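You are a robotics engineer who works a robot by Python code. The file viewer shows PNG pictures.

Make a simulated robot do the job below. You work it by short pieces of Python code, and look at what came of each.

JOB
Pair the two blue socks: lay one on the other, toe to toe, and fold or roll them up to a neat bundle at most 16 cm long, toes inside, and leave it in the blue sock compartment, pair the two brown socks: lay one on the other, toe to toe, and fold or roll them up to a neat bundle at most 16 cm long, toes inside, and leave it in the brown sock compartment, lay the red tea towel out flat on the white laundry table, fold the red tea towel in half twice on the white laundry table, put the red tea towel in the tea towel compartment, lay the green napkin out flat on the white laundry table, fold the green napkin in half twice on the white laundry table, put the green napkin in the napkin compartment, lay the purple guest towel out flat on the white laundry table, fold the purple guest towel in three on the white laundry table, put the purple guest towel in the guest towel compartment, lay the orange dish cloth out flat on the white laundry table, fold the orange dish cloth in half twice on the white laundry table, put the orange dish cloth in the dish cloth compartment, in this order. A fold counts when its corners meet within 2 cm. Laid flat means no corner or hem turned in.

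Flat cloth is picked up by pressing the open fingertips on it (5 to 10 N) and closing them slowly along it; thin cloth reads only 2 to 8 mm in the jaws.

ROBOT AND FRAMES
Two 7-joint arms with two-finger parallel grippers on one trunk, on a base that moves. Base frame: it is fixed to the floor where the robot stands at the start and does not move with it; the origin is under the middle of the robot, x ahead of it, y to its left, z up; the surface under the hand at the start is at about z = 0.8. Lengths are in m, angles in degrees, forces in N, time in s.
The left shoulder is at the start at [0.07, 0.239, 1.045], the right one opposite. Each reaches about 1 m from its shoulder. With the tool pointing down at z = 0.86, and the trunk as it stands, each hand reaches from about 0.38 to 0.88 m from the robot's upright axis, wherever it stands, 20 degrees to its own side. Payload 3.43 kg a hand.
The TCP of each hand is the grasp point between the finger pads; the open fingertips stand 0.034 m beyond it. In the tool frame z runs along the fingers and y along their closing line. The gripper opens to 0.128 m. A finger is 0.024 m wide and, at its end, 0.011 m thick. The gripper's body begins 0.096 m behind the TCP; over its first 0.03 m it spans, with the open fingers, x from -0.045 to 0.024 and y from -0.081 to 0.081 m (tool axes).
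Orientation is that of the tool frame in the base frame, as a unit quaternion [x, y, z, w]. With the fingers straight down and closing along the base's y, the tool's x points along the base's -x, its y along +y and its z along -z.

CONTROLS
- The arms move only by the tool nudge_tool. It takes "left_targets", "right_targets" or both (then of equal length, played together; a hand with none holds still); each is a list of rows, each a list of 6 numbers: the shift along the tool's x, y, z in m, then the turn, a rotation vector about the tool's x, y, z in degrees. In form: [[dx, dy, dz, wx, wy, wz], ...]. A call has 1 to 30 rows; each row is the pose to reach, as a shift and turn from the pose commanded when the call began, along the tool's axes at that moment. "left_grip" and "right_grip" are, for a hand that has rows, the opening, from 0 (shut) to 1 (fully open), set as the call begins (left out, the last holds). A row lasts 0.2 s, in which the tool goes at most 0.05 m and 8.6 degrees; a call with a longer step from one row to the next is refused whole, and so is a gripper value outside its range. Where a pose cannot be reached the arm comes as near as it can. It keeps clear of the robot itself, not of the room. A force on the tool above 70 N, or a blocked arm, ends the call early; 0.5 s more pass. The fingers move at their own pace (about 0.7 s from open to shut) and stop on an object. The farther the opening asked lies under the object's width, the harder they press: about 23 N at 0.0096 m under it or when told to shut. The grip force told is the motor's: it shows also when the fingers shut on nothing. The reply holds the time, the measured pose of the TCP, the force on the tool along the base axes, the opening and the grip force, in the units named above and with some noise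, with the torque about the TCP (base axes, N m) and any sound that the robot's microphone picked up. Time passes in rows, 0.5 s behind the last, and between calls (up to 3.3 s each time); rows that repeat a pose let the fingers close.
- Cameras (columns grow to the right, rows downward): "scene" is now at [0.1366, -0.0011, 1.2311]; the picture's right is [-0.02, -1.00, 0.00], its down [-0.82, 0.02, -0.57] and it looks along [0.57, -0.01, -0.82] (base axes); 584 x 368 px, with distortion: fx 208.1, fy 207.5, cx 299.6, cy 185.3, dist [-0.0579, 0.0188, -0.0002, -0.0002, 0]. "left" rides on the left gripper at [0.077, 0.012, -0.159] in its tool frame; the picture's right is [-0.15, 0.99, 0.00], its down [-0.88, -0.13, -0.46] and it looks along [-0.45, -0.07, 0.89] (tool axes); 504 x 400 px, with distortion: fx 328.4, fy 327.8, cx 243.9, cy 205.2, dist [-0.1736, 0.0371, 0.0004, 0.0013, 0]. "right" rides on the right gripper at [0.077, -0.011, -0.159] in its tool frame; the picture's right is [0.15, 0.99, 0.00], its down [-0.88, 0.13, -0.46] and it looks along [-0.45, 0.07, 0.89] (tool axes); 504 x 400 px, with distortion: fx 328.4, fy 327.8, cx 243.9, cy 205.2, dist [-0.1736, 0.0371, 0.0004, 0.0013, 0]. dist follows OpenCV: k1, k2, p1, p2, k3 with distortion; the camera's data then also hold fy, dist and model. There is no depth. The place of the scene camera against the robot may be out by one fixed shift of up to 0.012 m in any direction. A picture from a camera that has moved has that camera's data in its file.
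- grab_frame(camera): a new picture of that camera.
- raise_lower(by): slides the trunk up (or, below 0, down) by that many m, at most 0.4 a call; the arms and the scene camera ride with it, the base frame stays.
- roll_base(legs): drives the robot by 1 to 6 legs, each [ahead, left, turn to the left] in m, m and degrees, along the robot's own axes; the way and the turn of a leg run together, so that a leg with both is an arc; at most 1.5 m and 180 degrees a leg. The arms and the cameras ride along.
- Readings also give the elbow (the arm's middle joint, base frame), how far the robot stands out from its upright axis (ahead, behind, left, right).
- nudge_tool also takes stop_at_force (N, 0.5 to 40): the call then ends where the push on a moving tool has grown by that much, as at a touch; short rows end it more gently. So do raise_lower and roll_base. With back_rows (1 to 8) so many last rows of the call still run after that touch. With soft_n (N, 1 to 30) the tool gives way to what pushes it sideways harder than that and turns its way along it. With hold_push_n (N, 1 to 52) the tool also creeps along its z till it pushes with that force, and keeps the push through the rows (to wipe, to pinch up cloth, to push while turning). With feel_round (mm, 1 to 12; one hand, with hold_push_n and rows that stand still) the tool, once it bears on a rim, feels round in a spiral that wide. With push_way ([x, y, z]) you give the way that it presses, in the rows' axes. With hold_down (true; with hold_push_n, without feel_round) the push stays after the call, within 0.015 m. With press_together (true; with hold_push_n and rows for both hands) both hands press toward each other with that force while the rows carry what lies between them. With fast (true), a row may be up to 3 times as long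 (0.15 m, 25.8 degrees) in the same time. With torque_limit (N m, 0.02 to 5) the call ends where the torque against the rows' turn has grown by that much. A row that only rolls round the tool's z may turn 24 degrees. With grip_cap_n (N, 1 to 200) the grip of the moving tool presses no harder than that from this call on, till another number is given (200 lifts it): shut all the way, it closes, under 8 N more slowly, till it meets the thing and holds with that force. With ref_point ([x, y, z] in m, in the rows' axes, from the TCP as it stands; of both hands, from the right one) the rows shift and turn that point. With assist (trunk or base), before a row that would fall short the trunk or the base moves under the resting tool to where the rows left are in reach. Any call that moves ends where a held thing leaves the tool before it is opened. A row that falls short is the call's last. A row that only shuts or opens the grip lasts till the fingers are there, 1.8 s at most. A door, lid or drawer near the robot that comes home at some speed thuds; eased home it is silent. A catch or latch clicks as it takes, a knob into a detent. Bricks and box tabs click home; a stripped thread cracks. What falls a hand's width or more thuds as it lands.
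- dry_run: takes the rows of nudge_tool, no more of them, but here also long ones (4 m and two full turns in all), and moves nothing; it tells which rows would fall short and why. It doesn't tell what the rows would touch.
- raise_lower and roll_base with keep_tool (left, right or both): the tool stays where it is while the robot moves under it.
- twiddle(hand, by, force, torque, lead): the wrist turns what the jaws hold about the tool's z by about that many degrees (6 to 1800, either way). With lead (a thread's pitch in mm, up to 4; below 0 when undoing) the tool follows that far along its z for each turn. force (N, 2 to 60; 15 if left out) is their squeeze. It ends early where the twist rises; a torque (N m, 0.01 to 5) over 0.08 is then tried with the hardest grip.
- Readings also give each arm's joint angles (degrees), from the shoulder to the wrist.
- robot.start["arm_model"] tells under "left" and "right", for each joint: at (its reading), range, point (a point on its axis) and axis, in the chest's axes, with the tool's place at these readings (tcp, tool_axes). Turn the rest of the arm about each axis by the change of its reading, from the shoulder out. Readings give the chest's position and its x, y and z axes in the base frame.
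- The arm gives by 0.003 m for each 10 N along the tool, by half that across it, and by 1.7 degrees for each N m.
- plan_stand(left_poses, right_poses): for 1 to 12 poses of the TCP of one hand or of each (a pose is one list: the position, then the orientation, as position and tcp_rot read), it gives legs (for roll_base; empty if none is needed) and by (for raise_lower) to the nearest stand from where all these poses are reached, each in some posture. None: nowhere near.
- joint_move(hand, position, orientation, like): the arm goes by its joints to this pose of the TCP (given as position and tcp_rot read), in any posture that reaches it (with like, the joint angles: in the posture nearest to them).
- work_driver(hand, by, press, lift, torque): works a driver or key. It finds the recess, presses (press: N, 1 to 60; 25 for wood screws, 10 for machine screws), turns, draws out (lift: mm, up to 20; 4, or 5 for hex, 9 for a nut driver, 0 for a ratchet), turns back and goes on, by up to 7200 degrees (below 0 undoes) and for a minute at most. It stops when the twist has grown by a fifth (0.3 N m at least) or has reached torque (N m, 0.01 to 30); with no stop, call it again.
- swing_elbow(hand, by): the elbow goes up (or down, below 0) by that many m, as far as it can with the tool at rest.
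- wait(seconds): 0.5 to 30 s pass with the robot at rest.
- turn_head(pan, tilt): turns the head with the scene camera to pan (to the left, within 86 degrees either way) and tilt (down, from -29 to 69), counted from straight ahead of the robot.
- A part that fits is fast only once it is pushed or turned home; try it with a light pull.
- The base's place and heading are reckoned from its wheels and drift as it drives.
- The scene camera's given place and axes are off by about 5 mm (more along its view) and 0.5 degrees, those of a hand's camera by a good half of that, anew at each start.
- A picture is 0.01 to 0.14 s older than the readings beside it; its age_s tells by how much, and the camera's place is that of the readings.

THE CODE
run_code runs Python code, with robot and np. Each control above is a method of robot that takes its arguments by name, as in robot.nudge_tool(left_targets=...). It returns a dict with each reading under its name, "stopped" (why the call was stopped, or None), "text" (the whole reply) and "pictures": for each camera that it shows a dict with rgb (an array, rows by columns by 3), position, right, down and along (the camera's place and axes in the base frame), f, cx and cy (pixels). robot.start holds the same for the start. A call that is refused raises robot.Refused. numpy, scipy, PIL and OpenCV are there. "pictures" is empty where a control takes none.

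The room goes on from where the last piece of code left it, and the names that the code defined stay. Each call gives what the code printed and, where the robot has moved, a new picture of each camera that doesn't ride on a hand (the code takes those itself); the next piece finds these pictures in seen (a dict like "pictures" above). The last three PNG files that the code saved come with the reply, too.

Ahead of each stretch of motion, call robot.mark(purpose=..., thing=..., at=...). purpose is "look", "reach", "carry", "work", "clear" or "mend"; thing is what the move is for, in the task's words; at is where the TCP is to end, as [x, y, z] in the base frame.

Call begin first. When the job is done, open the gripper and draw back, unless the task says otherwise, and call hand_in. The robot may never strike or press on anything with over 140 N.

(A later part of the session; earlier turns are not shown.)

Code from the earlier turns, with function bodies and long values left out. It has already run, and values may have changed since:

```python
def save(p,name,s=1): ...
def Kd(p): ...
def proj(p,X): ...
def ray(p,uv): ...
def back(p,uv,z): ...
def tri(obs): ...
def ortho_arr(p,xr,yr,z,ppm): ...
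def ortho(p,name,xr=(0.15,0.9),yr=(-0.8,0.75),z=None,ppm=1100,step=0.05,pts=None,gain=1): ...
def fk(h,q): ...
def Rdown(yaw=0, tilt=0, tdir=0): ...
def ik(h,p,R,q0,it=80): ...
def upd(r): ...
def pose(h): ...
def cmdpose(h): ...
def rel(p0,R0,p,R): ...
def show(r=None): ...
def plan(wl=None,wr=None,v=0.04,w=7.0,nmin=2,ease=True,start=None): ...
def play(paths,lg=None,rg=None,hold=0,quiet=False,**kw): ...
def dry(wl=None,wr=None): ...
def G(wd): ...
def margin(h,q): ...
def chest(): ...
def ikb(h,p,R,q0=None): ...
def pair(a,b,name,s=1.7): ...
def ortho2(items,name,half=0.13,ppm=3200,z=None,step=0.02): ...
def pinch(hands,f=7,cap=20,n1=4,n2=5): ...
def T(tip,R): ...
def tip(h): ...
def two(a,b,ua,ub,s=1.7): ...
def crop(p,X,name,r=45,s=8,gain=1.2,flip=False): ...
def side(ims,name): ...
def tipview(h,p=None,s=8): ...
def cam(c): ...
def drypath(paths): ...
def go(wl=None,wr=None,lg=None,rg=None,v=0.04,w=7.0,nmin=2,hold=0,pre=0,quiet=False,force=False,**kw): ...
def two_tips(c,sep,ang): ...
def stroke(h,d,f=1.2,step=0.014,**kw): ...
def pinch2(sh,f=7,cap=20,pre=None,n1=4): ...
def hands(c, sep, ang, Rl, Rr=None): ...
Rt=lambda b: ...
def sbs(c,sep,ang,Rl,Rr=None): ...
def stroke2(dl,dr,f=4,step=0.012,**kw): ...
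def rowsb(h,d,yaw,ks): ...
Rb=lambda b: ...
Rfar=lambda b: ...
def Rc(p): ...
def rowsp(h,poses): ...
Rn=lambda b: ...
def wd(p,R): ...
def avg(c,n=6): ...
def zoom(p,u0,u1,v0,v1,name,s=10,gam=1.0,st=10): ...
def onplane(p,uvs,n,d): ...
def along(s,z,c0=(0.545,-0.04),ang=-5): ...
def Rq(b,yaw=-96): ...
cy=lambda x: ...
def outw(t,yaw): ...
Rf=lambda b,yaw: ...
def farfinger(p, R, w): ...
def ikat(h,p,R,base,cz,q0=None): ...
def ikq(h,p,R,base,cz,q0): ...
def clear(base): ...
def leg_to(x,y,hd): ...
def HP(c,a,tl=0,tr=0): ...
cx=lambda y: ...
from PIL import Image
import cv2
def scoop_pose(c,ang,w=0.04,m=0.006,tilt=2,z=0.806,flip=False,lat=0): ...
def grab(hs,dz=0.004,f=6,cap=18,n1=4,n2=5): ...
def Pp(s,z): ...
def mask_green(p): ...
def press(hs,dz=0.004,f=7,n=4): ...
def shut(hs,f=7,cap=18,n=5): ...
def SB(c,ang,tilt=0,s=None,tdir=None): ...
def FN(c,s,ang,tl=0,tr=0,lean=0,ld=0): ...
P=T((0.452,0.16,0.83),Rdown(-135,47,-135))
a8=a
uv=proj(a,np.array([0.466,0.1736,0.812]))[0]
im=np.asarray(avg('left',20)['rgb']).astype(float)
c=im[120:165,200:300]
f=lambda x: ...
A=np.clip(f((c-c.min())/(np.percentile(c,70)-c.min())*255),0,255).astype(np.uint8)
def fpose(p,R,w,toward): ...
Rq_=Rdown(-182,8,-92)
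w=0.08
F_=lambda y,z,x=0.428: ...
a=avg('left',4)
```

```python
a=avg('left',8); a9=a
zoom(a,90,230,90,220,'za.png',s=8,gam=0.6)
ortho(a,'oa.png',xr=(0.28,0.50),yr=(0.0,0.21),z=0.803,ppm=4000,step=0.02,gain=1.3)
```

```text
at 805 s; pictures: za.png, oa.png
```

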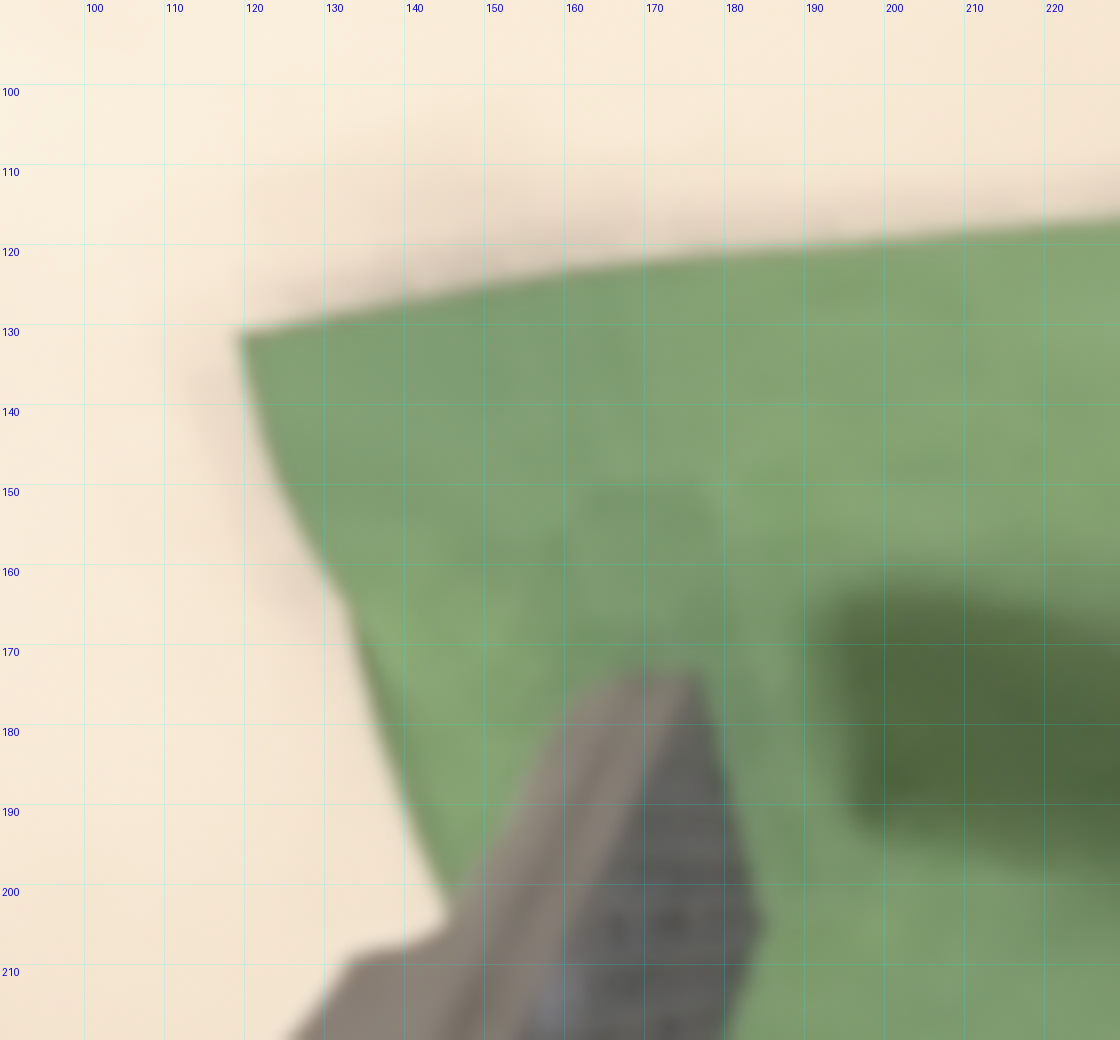

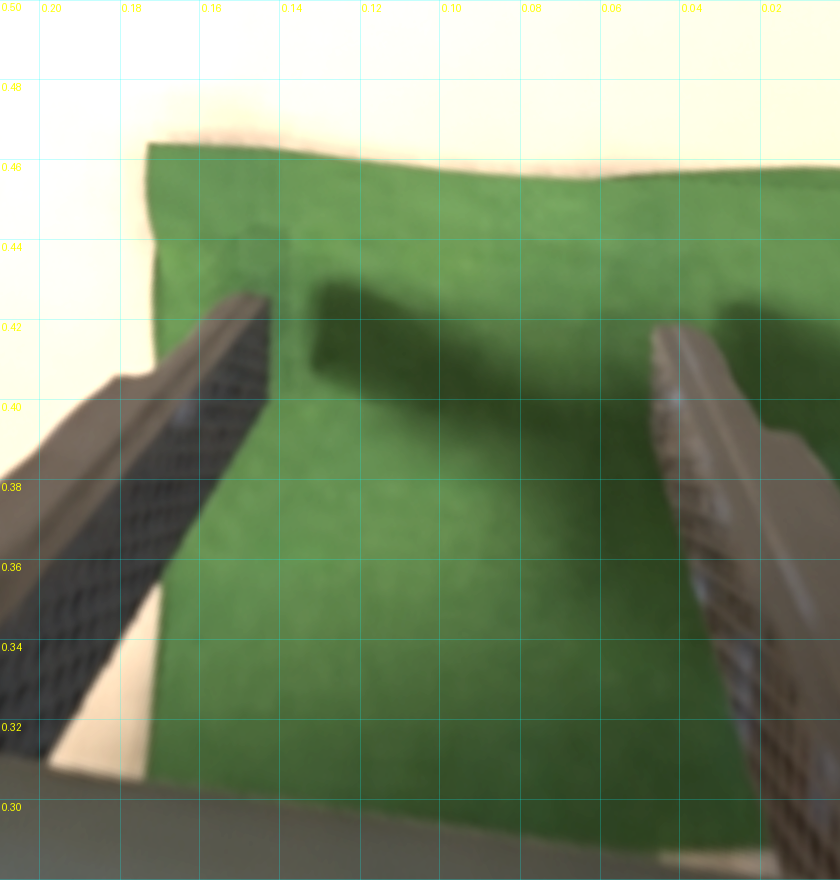

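```python
Rq_=Rdown(-182,4,-92)
F_=lambda y,z,x=0.43: fpose((x,y,z),Rq_,w,(0,1))
r=go([F_(0.179,0.822),F_(0.180,0.803)],None,v=0.03,quiet=True)
r=press(['left'],dz=0.002,f=2,n=3)
P0,R0=cmdpose('left'); print(P0-F_(0.18,0.80)[0])
dz=P0[2]-F_(0.18,0.80)[0][2]+0.0003
r=go([F_(0.155,0.80+dz)],None,v=0.009)
a=avg('left',4); zoom(a,110,330,90,260,'za.png',s=5,gam=0.6)
```

```text
left [0.4291 0.1429 0.8369] F [ 0.1 -0.6  3.4] mean [-0.11 -0.24  1.47] tq [ 0.13 -0.01  0.  ] centre of pressure 0.0019 0.0442 zaxis [-0.0011 -0.066  -0.9978]
[ 0.0004  0.0005 -0.0008]
t 808.4 stopped: None | chest [-0.0795, -0.0048, 1.3526] base [-0.0835, -0.0085, -6.4]
  left [0.43, 0.1192, 0.8372] q [0.999, -0.015, -0.001, 0.029] F [1.8, 5.0, 3.5] w 0.0809 gf 2.0 J [48.2, 39.8, -78.4, 108.3, 55.8, -81.4, -108.6]
  right [0.3728, -0.1309, 0.9248] q [0.736, 0.677, 0.002, 0.001] F [0.7, -0.2, 0.6] w 0.0458 gf 0.1 J [65.2, 27.8, -91.5, 116.1, -115.8, 88.0, -2.6]
  >> left joints allow a turn about the tool's z of: [70.0, -320.0]
at 808 s; pictures: scene, za.png
```

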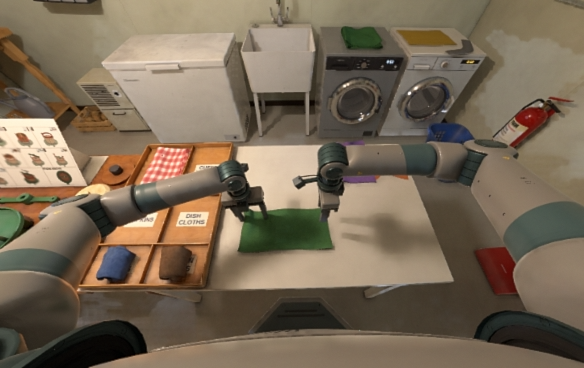

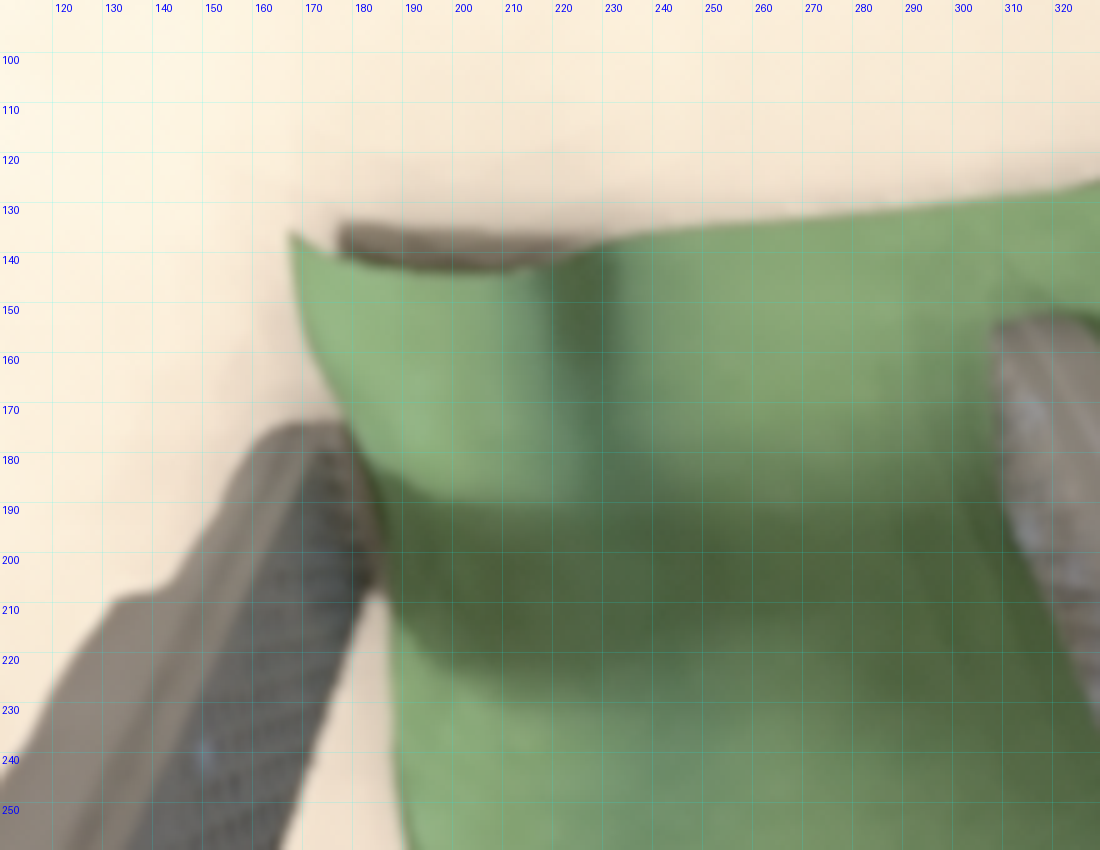

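```python
r=go([F_(0.148,0.808),F_(0.140,0.819),F_(0.134,0.829)],None,v=0.008)
a=avg('left',6); zoom(a,110,330,70,260,'za.png',s=5,gam=0.6)
```

```text
t 809.9 stopped: None | chest [-0.079, -0.0055, 1.3526] base [-0.0835, -0.0085, -6.4]
  left [0.4283, 0.0959, 0.8655] q [0.999, -0.018, -0.002, 0.039] F [0.2, 0.2, -0.1] w 0.0798 gf 0.1 J [50.1, 38.3, -77.4, 110.6, 58.0, -84.0, -106.6]
  right [0.3729, -0.1314, 0.9248] q [0.736, 0.677, 0.002, 0.001] F [-0.4, 0.0, 0.4] w 0.0458 gf 0.0 J [65.2, 27.8, -91.5, 116.2, -115.8, 88.0, -2.6]
  >> left joints allow a turn about the tool's z of: [70.0, -310.0]
at 810 s; pictures: scene, za.png
```

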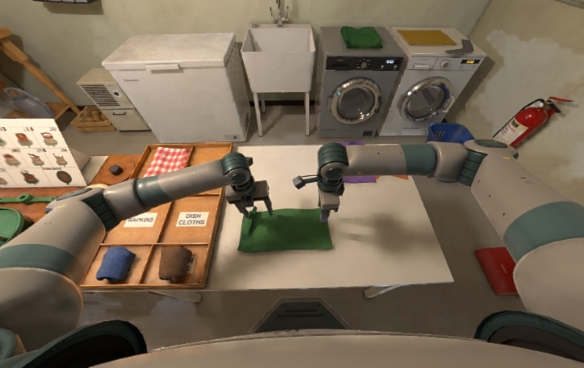

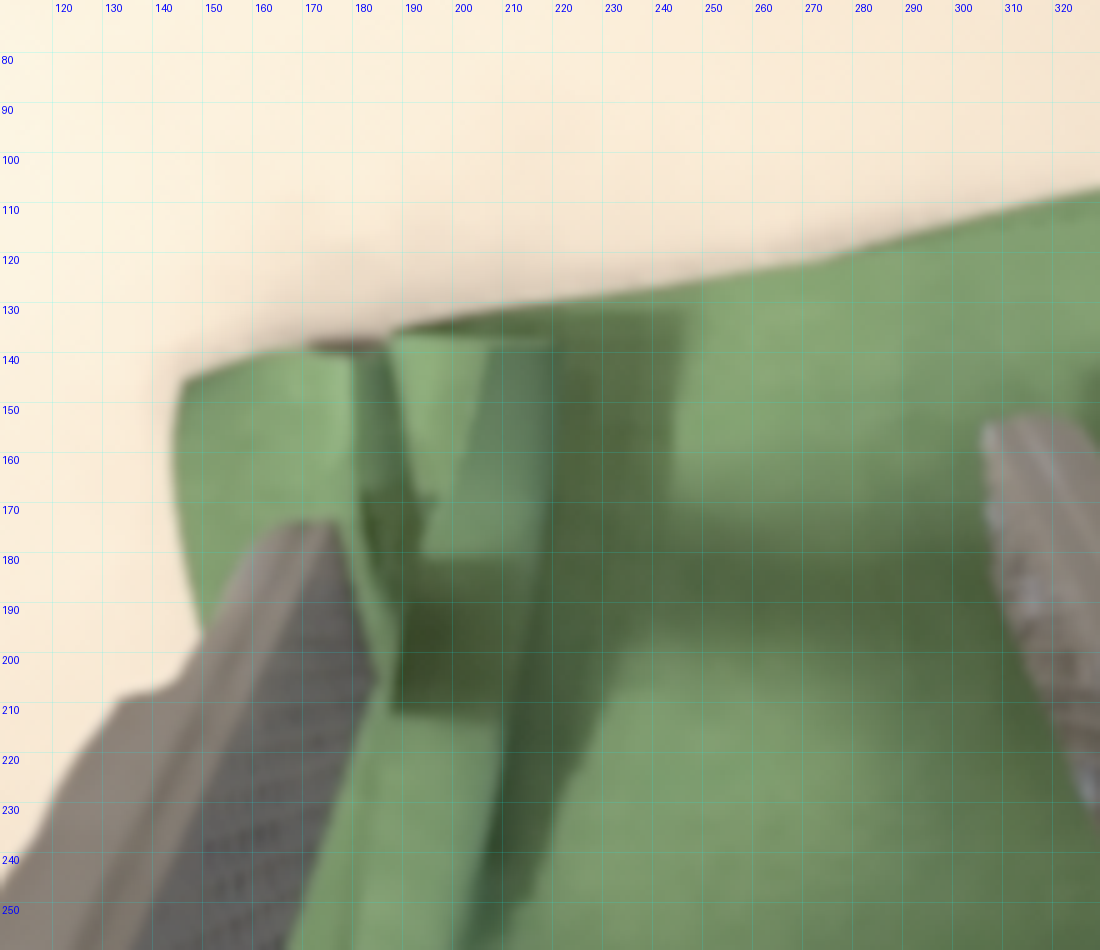

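```python
a=avg('left',10); a10=a; p=avg('scene',8)
save(a,'a.png',2)
ortho(a,'oa.png',xr=(0.36,0.49),yr=(0.06,0.19),z=0.803,ppm=7000,step=0.01,gain=1.5)
zoom(p,228,278,195,260,'zp.png',s=15,gam=0.6)
```

```text
at 810 s; pictures: a.png, oa.png, zp.png
```

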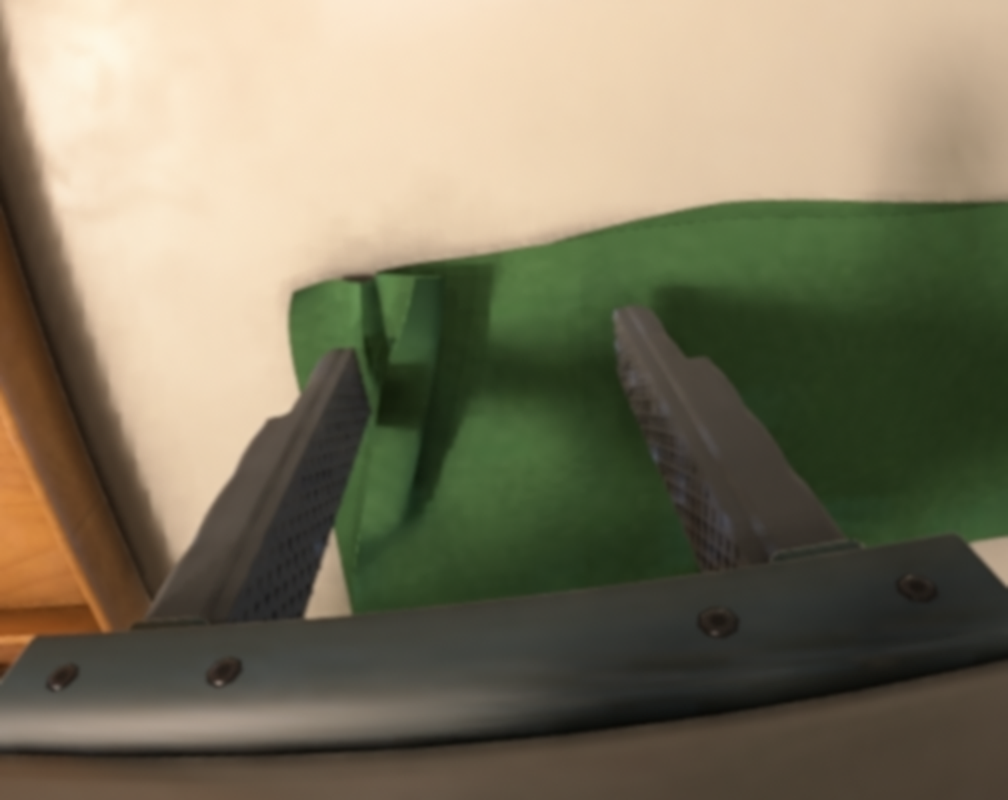

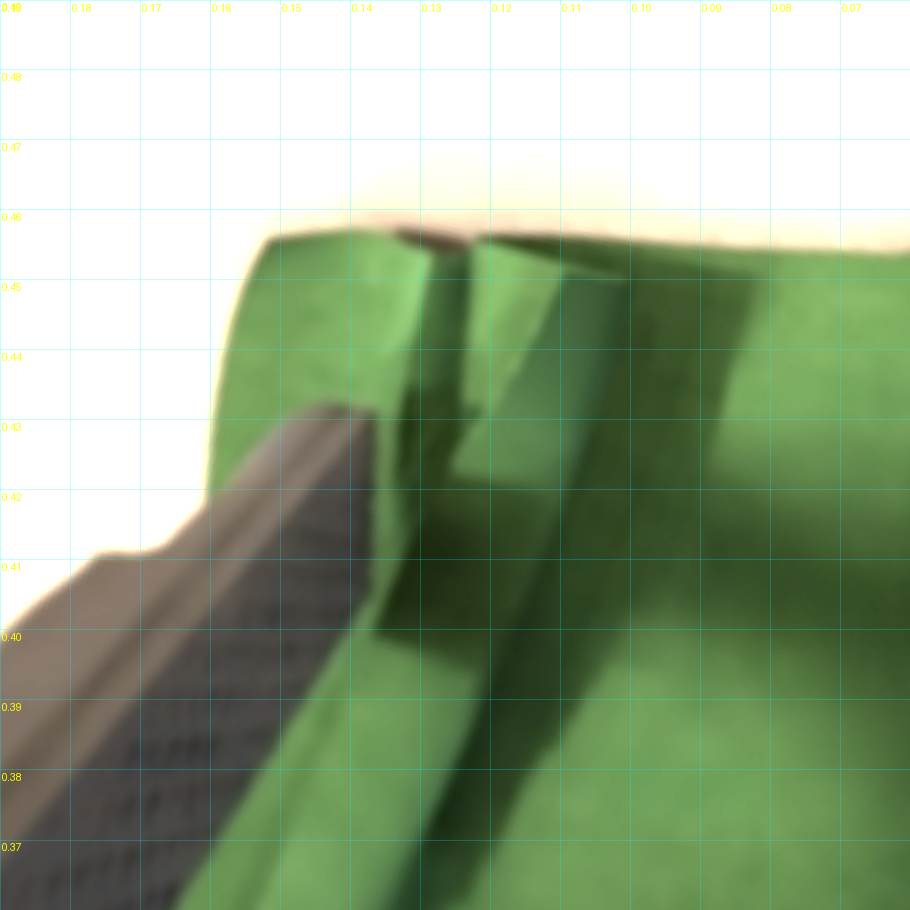

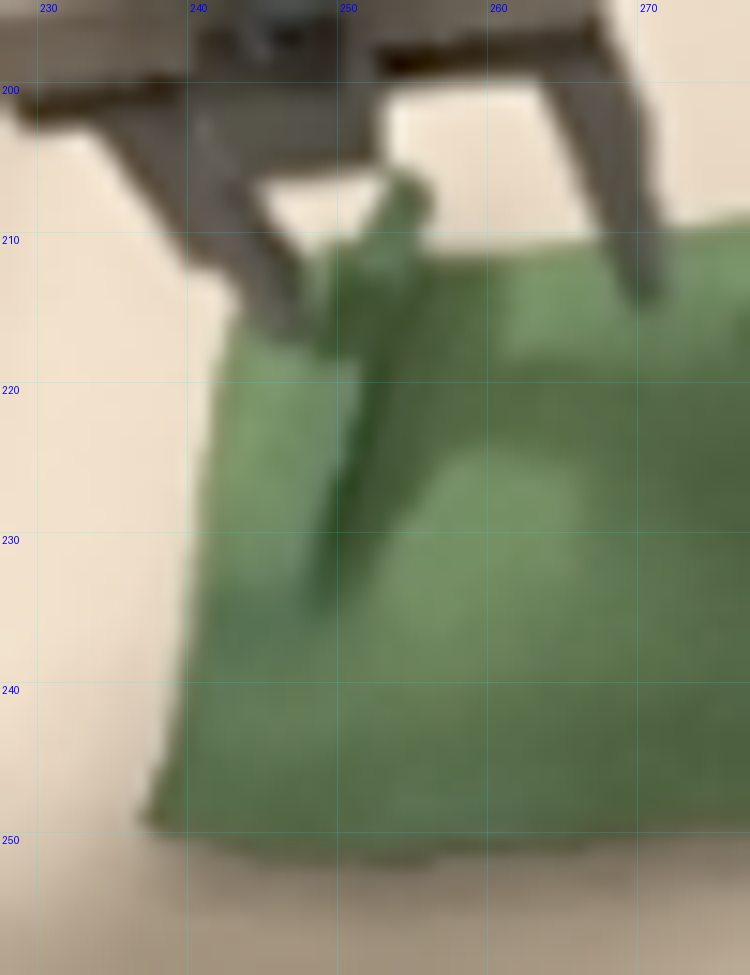

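```python
Rd=Rdown(-225,0,0); w=0.08
P=fpose((0.449,0.150,0.845),Rd,w,(1,1))
r=go([F_(0.150,0.835),P],None,v=0.02)
a=avg('left',8); a11=a
save(a,'a.png',2)
ortho(a,'oa.png',xr=(0.36,0.49),yr=(0.06,0.19),z=0.803,ppm=7000,step=0.01,gain=1.5)
```

```text
t 812.6 stopped: None | chest [-0.079, -0.0052, 1.3526] base [-0.0835, -0.0085, -6.4]
  left [0.421, 0.1238, 0.8795] q [0.923, -0.385, 0.002, 0.001] F [0.1, 0.1, 0.3] w 0.0798 gf 0.1 J [56.9, 40.9, -85.4, 114.0, 60.0, -84.1, -145.2]
  right [0.3729, -0.1312, 0.9248] q [0.736, 0.677, 0.002, 0.001] F [0.0, 0.0, 1.0] w 0.0458 gf 0.0 J [65.2, 27.8, -91.5, 116.2, -115.8, 88.0, -2.5]
  >> left joints allow a turn about the tool's z of: [30.0, -340.0]
at 813 s; pictures: scene, a.png, oa.png
```

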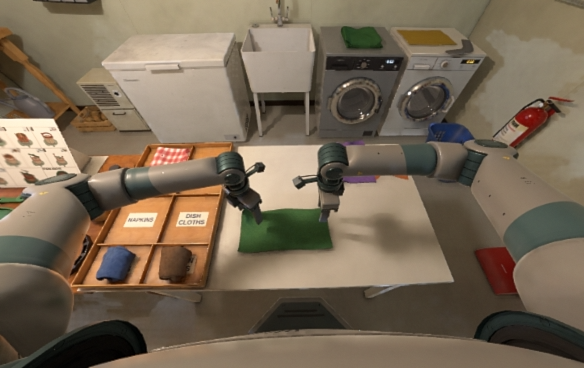

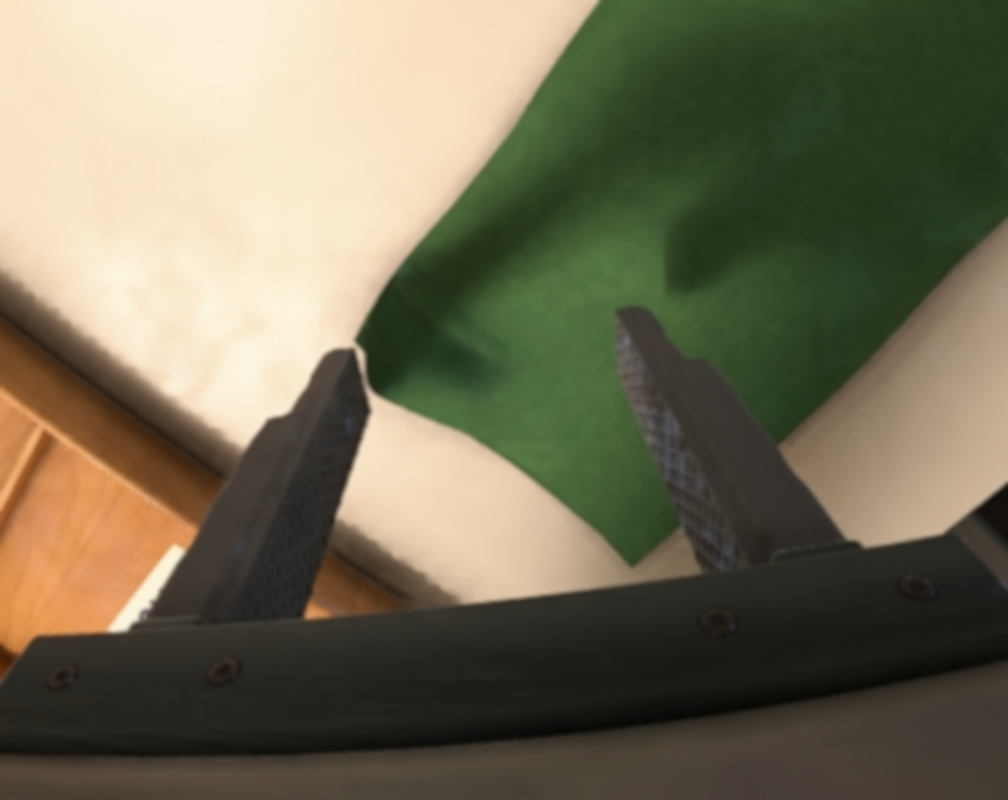

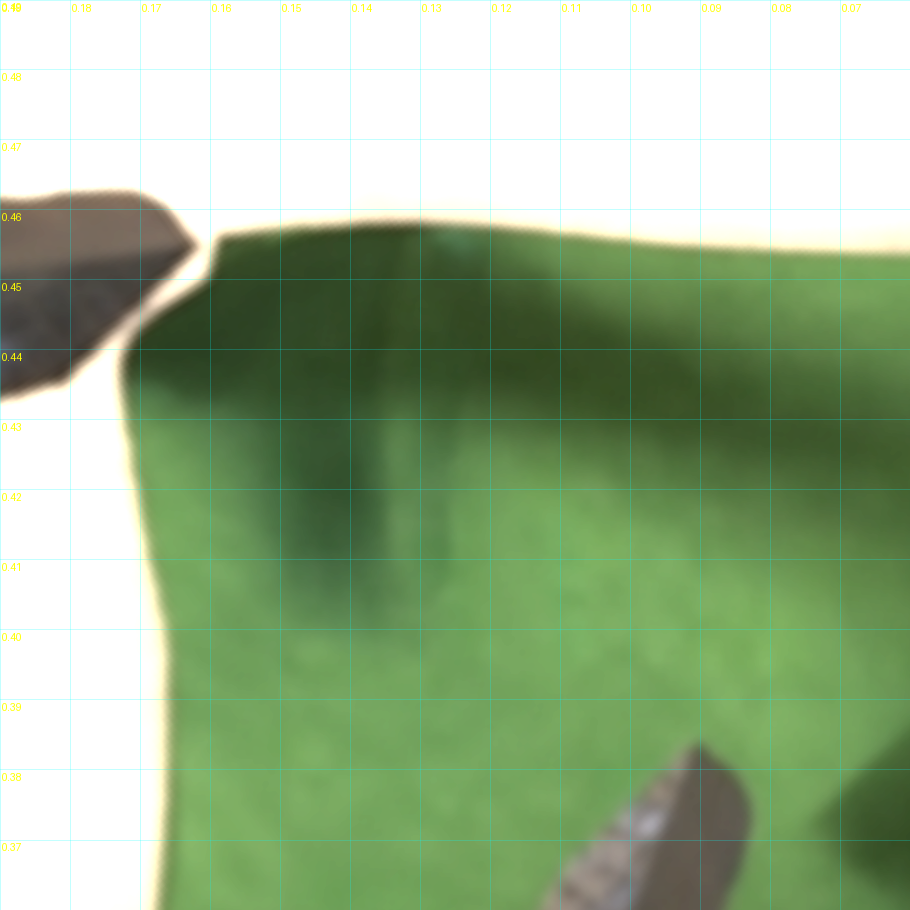

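```python
a=avg('left',16); a11=a; p=avg('scene',12)
zoom(a,165,275,125,235,'za.png',s=9,gam=0.45)
zoom(p,228,278,195,260,'zp.png',s=15,gam=0.6)
print(a['position'])
```

```text
[0.4668 0.0608 1.0391]
at 813 s; pictures: za.png, zp.png
```

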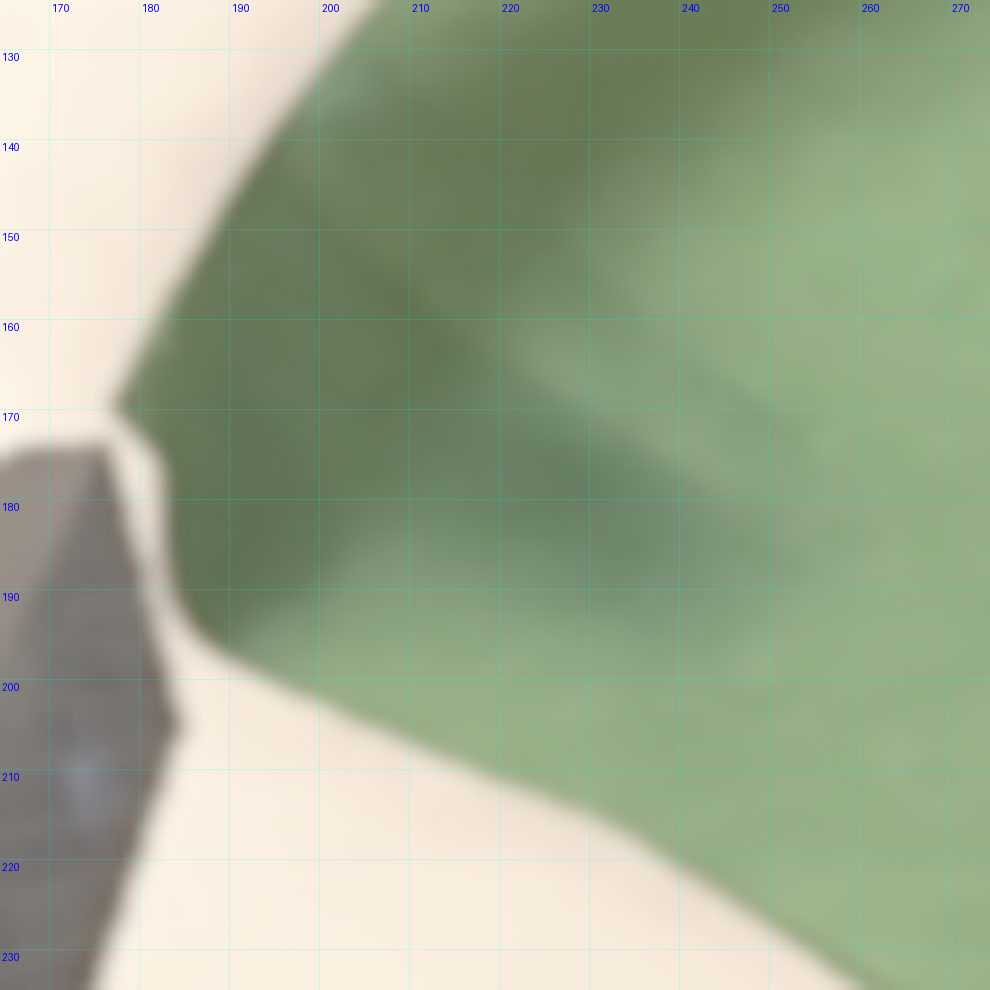

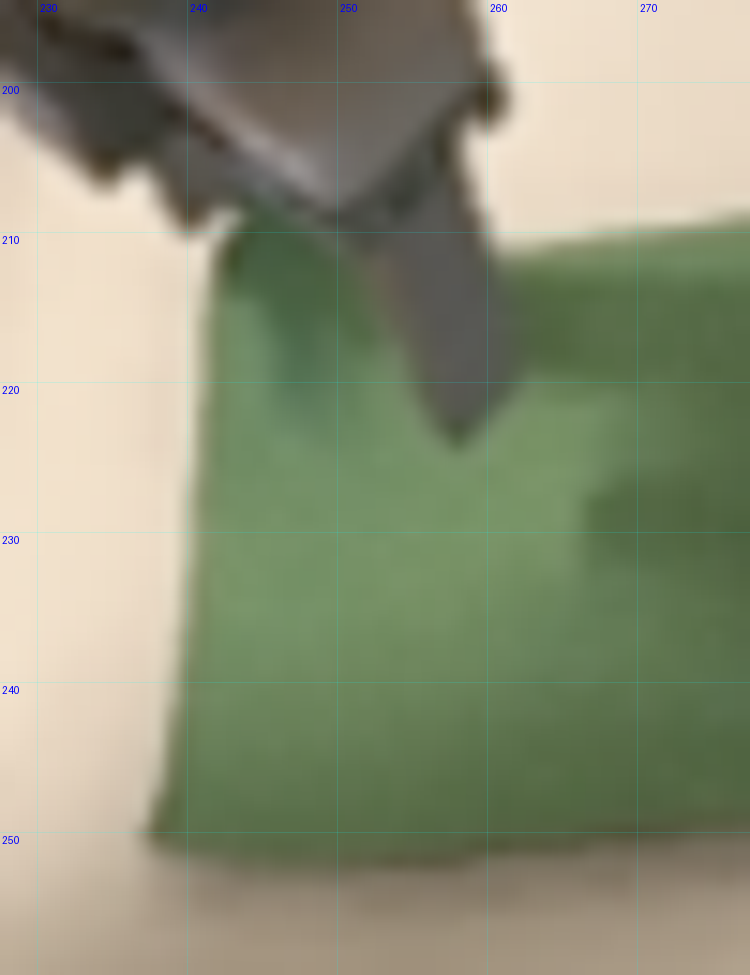

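```python
P=T((0.425,0.165,0.85),Rdown(-205,42,155))
robot.mark(purpose='look',thing='green napkin corner',at=list(P[0]))
r=go([P],None,v=0.03)
a=avg('left',12); a12=a
uv=proj(a,np.array([0.45,0.15,0.812]))[0]; print(uv, a['position'])
import PIL.Image as I
zoom(a,int(uv[0]-65),int(uv[0]+65),int(uv[1]-40),int(uv[1]+55),'za.png',s=9,gam=0.55)
```

```text
t 815.4 stopped: None | chest [-0.078, -0.006, 1.3531] base [-0.0835, -0.0085, -6.4]
  left [0.4464, 0.1534, 0.875] q [0.912, -0.202, -0.349, -0.079] F [0.2, -0.4, 1.0] w 0.0798 gf 0.1 J [66.0, 24.8, -96.2, 72.2, 95.2, -104.1, -148.3]
  right [0.3729, -0.1316, 0.9247] q [0.736, 0.677, 0.002, 0.001] F [0.1, 0.1, 0.4] w 0.0458 gf 0.0 J [65.2, 27.8, -91.5, 116.3, -115.9, 88.1, -2.5]
  >> left joints allow a turn about the tool's z of: [20.0, -320.0]
[231.9049 103.5396] [0.5889 0.0732 0.9425]
at 815 s; pictures: scene, za.png
```

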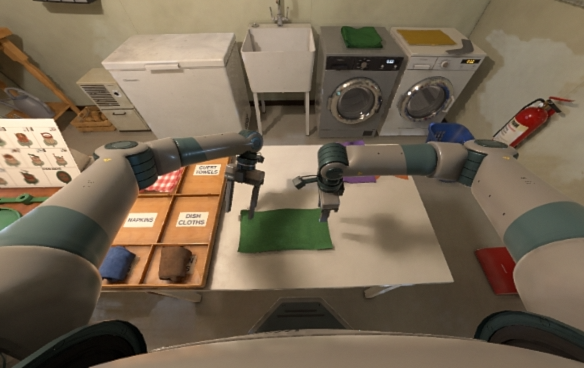

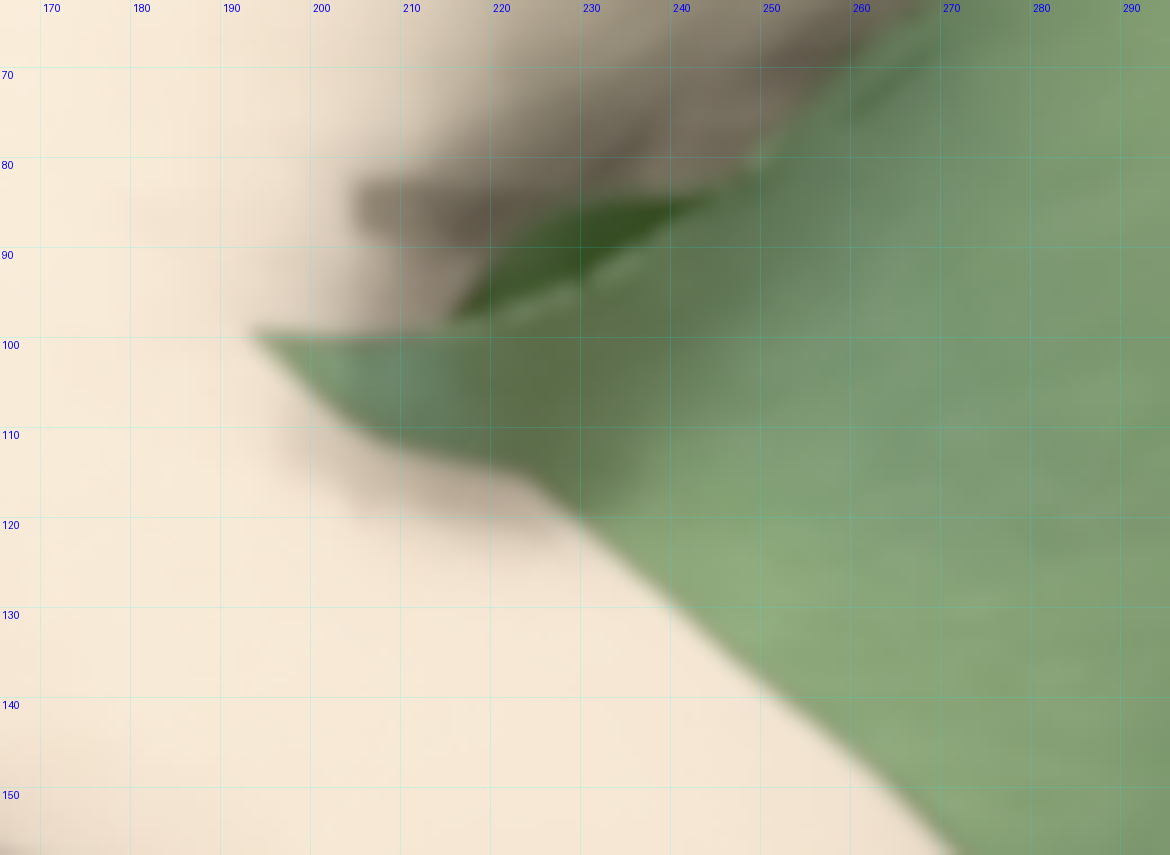

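```python
print(tri([(a12,(193,99)),(a11,(177,170))]), tri([(a12,(193,99)),(a11,(184,194))]))
print(tri([(a12,(206,111)),(a11,(184,194))]),tri([(a12,(223,115)),(a11,(184,194))]))
for z in (0.801,0.806): print(z, back(a12,[(215,98),(221,90),(228,85.5),(236,84.5),(245,84)],z).round(4).tolist())
print(back(a11,[(177,170),(183,176),(184,194)],0.801))
print(proj(a12,back(a11,[(177,170)],0.801)), proj(a12,back(a10,[(146,146)],0.801)),back(a10,[(146,146)],0.801))
```

```text
(array([0.4579, 0.1663, 0.8009]), [0.0064, 0.0064]) (array([0.4391, 0.1856, 0.7806]), [0.002, 0.002])
(array([0.4407, 0.1752, 0.799 ]), [0.0005, 0.0005]) (array([0.4414, 0.1656, 0.8105]), [0.0034, 0.0034])
0.801 [[0.4497, 0.162, 0.801], [0.4535, 0.1548, 0.801], [0.4542, 0.1491, 0.801], [0.4519, 0.1447, 0.801], [0.4489, 0.1401, 0.801]]
0.806 [[0.4546, 0.1589, 0.806], [0.4583, 0.1519, 0.806], [0.4589, 0.1464, 0.806], [0.4568, 0.1422, 0.806], [0.4539, 0.1377, 0.806]]
[[0.4561 0.1597 0.801 ]
 [0.4497 0.1611 0.801 ]
 [0.4409 0.1737 0.801 ]]
[[212.0863  91.1094]] [[222.5029  86.8487]] [[0.4553 0.1524 0.801 ]]
at 815 s; pictures: none, as the robot has not moved
```

```python
Rd=Rdown(-225,0,0); w=0.046
P=fpose((0.447,0.145,0.806),Rd,w,(1,1))
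robot.mark(purpose='mend',thing='green napkin corner',at=list(P[0]))
r=go([fpose((0.447,0.146,0.835),Rdown(-222,8,140),w,(1,1)),P],None,lg=G(w),v=0.025,quiet=True)
r=press(['left'],dz=0.003,f=7,n=4)
a=avg('left',6); zoom(a,140,320,100,240,'za.png',s=7,gam=0.55)
```

```text
left [0.4302 0.1281 0.8359] F [-1.5  0.1  8.6] mean [-1.06  0.95  7.45] tq [ 0.16 -0.06  0.03] centre of pressure 0.0129 0.0182 zaxis [-0.0011  0.0026 -1.    ]
at 819 s; pictures: scene, za.png
```

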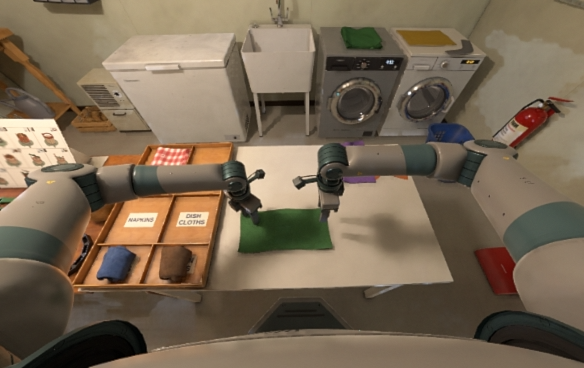

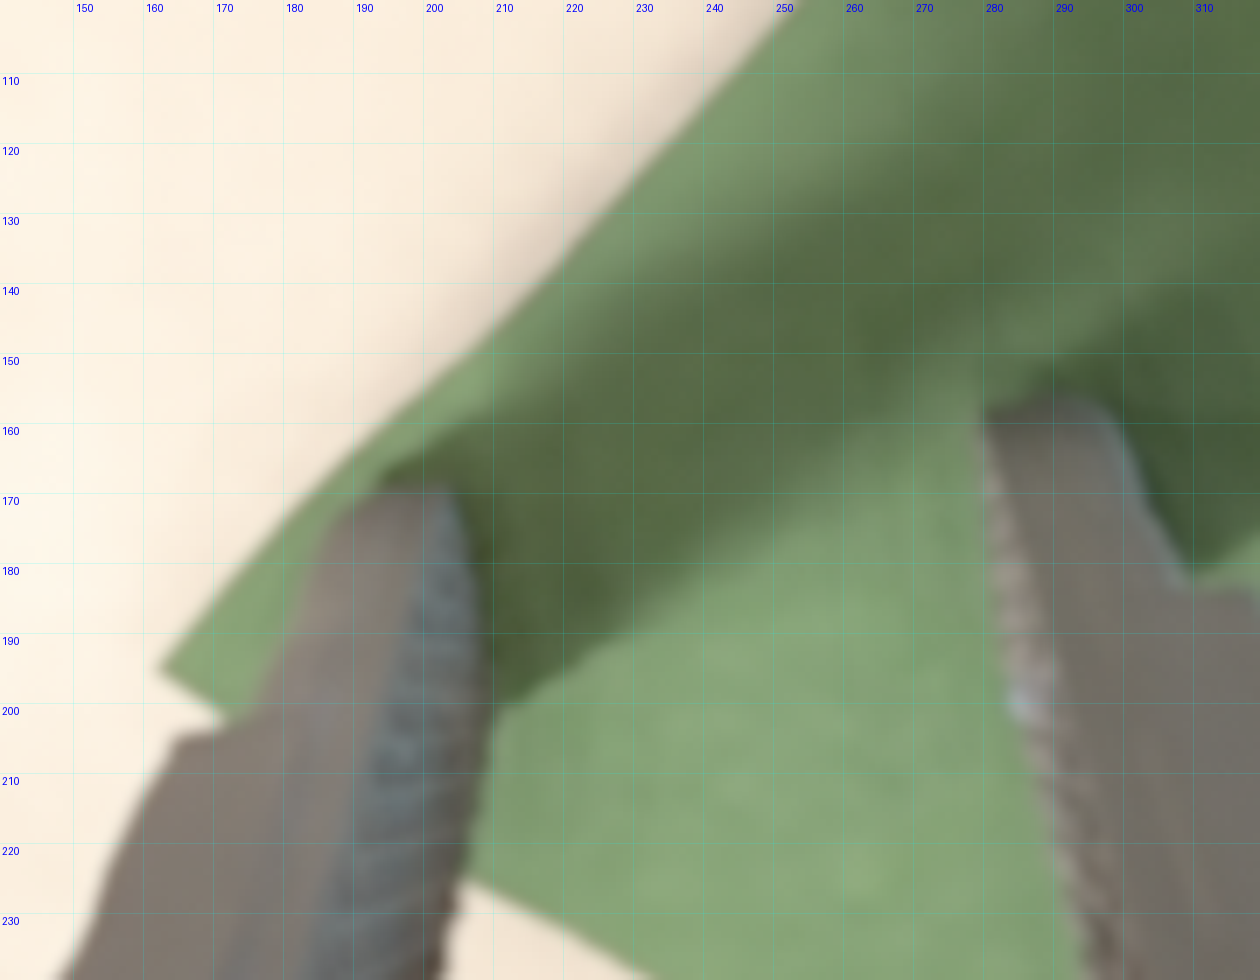

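```python
P=T((0.445,0.165,0.83),Rdown(-180,47,180))
robot.mark(purpose='look',thing='green napkin corner',at=list(P[0]))
r=go([fpose((0.447,0.146,0.825),Rdown(-222,4,140),w,(1,1)),P],None,lg=G(0.08),v=0.03)
a=avg('left',12); a13=a
uv=proj(a,np.array([0.46,0.155,0.806]))[0]; print(uv, a['position'])
zoom(a,int(uv[0]-65),int(uv[0]+65),int(uv[1]-40),int(uv[1]+45),'za.png',s=9,gam=0.55)
```

```text
t 821.3 stopped: None | chest [-0.0764, -0.0053, 1.3541] base [-0.0835, -0.0085, -6.4]
  left [0.4695, 0.1649, 0.853] q [0.916, -0.003, -0.4, 0.004] F [0.4, -0.5, 0.6] w 0.0798 gf 0.1 J [61.6, 24.6, -89.8, 53.9, 103.6, -103.4, -144.4]
  right [0.3729, -0.1315, 0.9247] q [0.736, 0.677, 0.002, 0.001] F [-0.1, 0.2, 0.3] w 0.0458 gf 0.1 J [65.2, 27.8, -91.6, 116.2, -116.0, 88.0, -2.5]
  >> left joints allow a turn about the tool's z of: [20.0, -330.0]
[250.4181 135.8158] [0.6396 0.1536 0.9033]
at 821 s; pictures: scene, za.png
```

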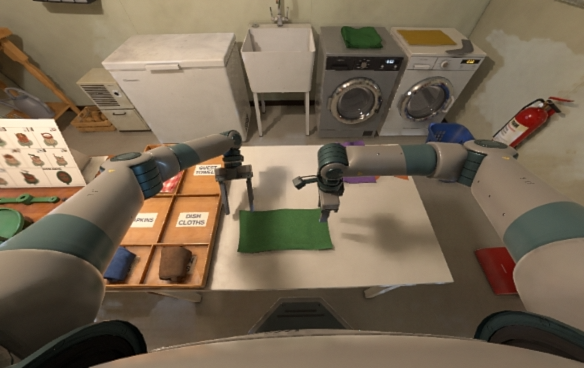

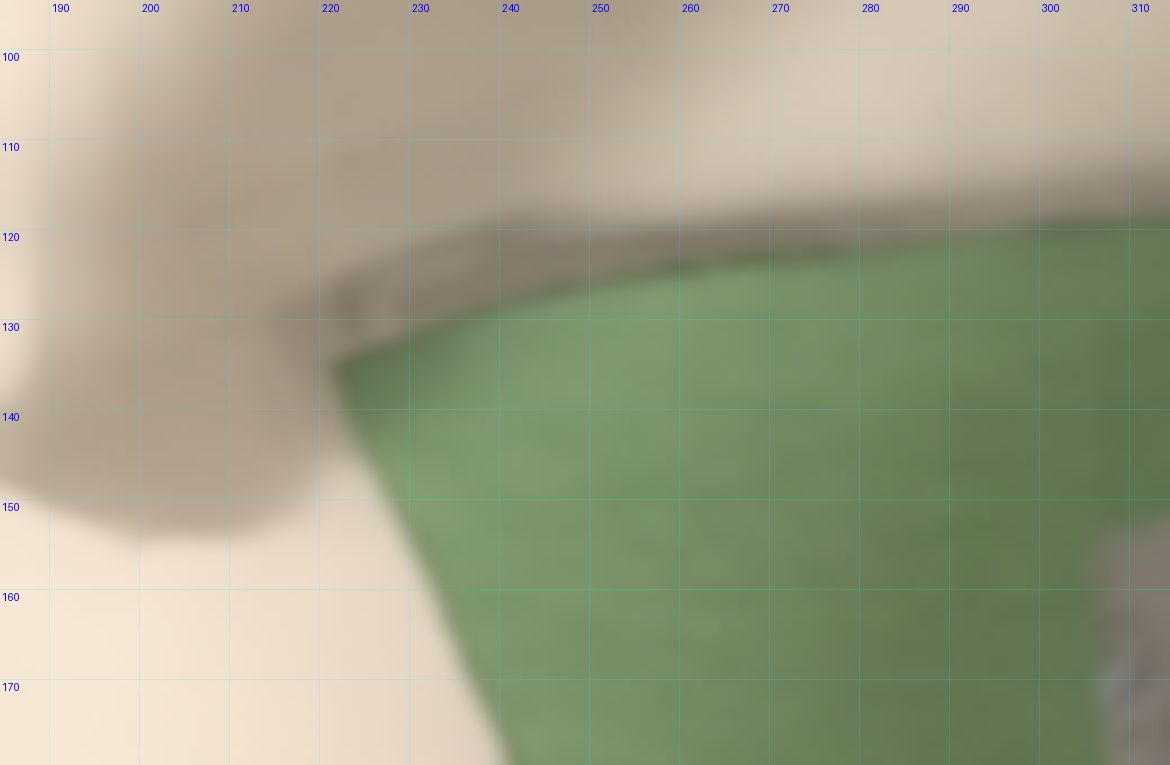

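```python
W=[FN((0.372,0.002,0.87),0.13,-1.5)]
wl=[T((0.455,0.10,0.865),Rdown(-181,22,180)),W[0][0]]; wr=[T((0.33,-0.07,0.885),Rdown(-45)),W[0][1]]
robot.mark(purpose='reach',thing='green napkin',at=list(W[0][0][0]))
r=go(wl,wr,lg=G(0.08),rg=G(0.08),v=0.035,w=7.5)
a=avg('left',6); b=avg('right',6); p=avg('scene',4); a14,b14=a,b
pair(a,b,'hands.png')
ortho(a,'oa.png',xr=(0.25,0.50),yr=(-0.2,0.2),z=0.803,ppm=3400,step=0.02,gain=1.3)
ortho(b,'ob.png',xr=(0.25,0.50),yr=(-0.2,0.2),z=0.803,ppm=3400,step=0.02,gain=1.3)
```

```text
t 824.6 stopped: None | chest [-0.0776, -0.0056, 1.3554] base [-0.0835, -0.0085, -6.4]
  left [0.4372, 0.0014, 0.902] q [1.0, -0.014, 0.0, -0.001] F [-0.4, -0.5, -0.9] w 0.0798 gf 0.0 J [67.8, 24.6, -94.8, 105.1, 66.5, -82.4, -92.0]
  right [0.3073, 0.0033, 0.9033] q [0.014, 1.0, 0.0, -0.002] F [0.6, -0.4, 0.2] w 0.0796 gf 0.1 J [71.2, 7.9, -106.6, 113.9, -115.0, 81.0, -74.1]
  >> left joints allow a turn about the tool's z of: [80.0, -170.0] / right joints allow a turn about the tool's z of: [170.0, -120.0]
at 825 s; pictures: scene, hands.png, oa.png, ob.png
```

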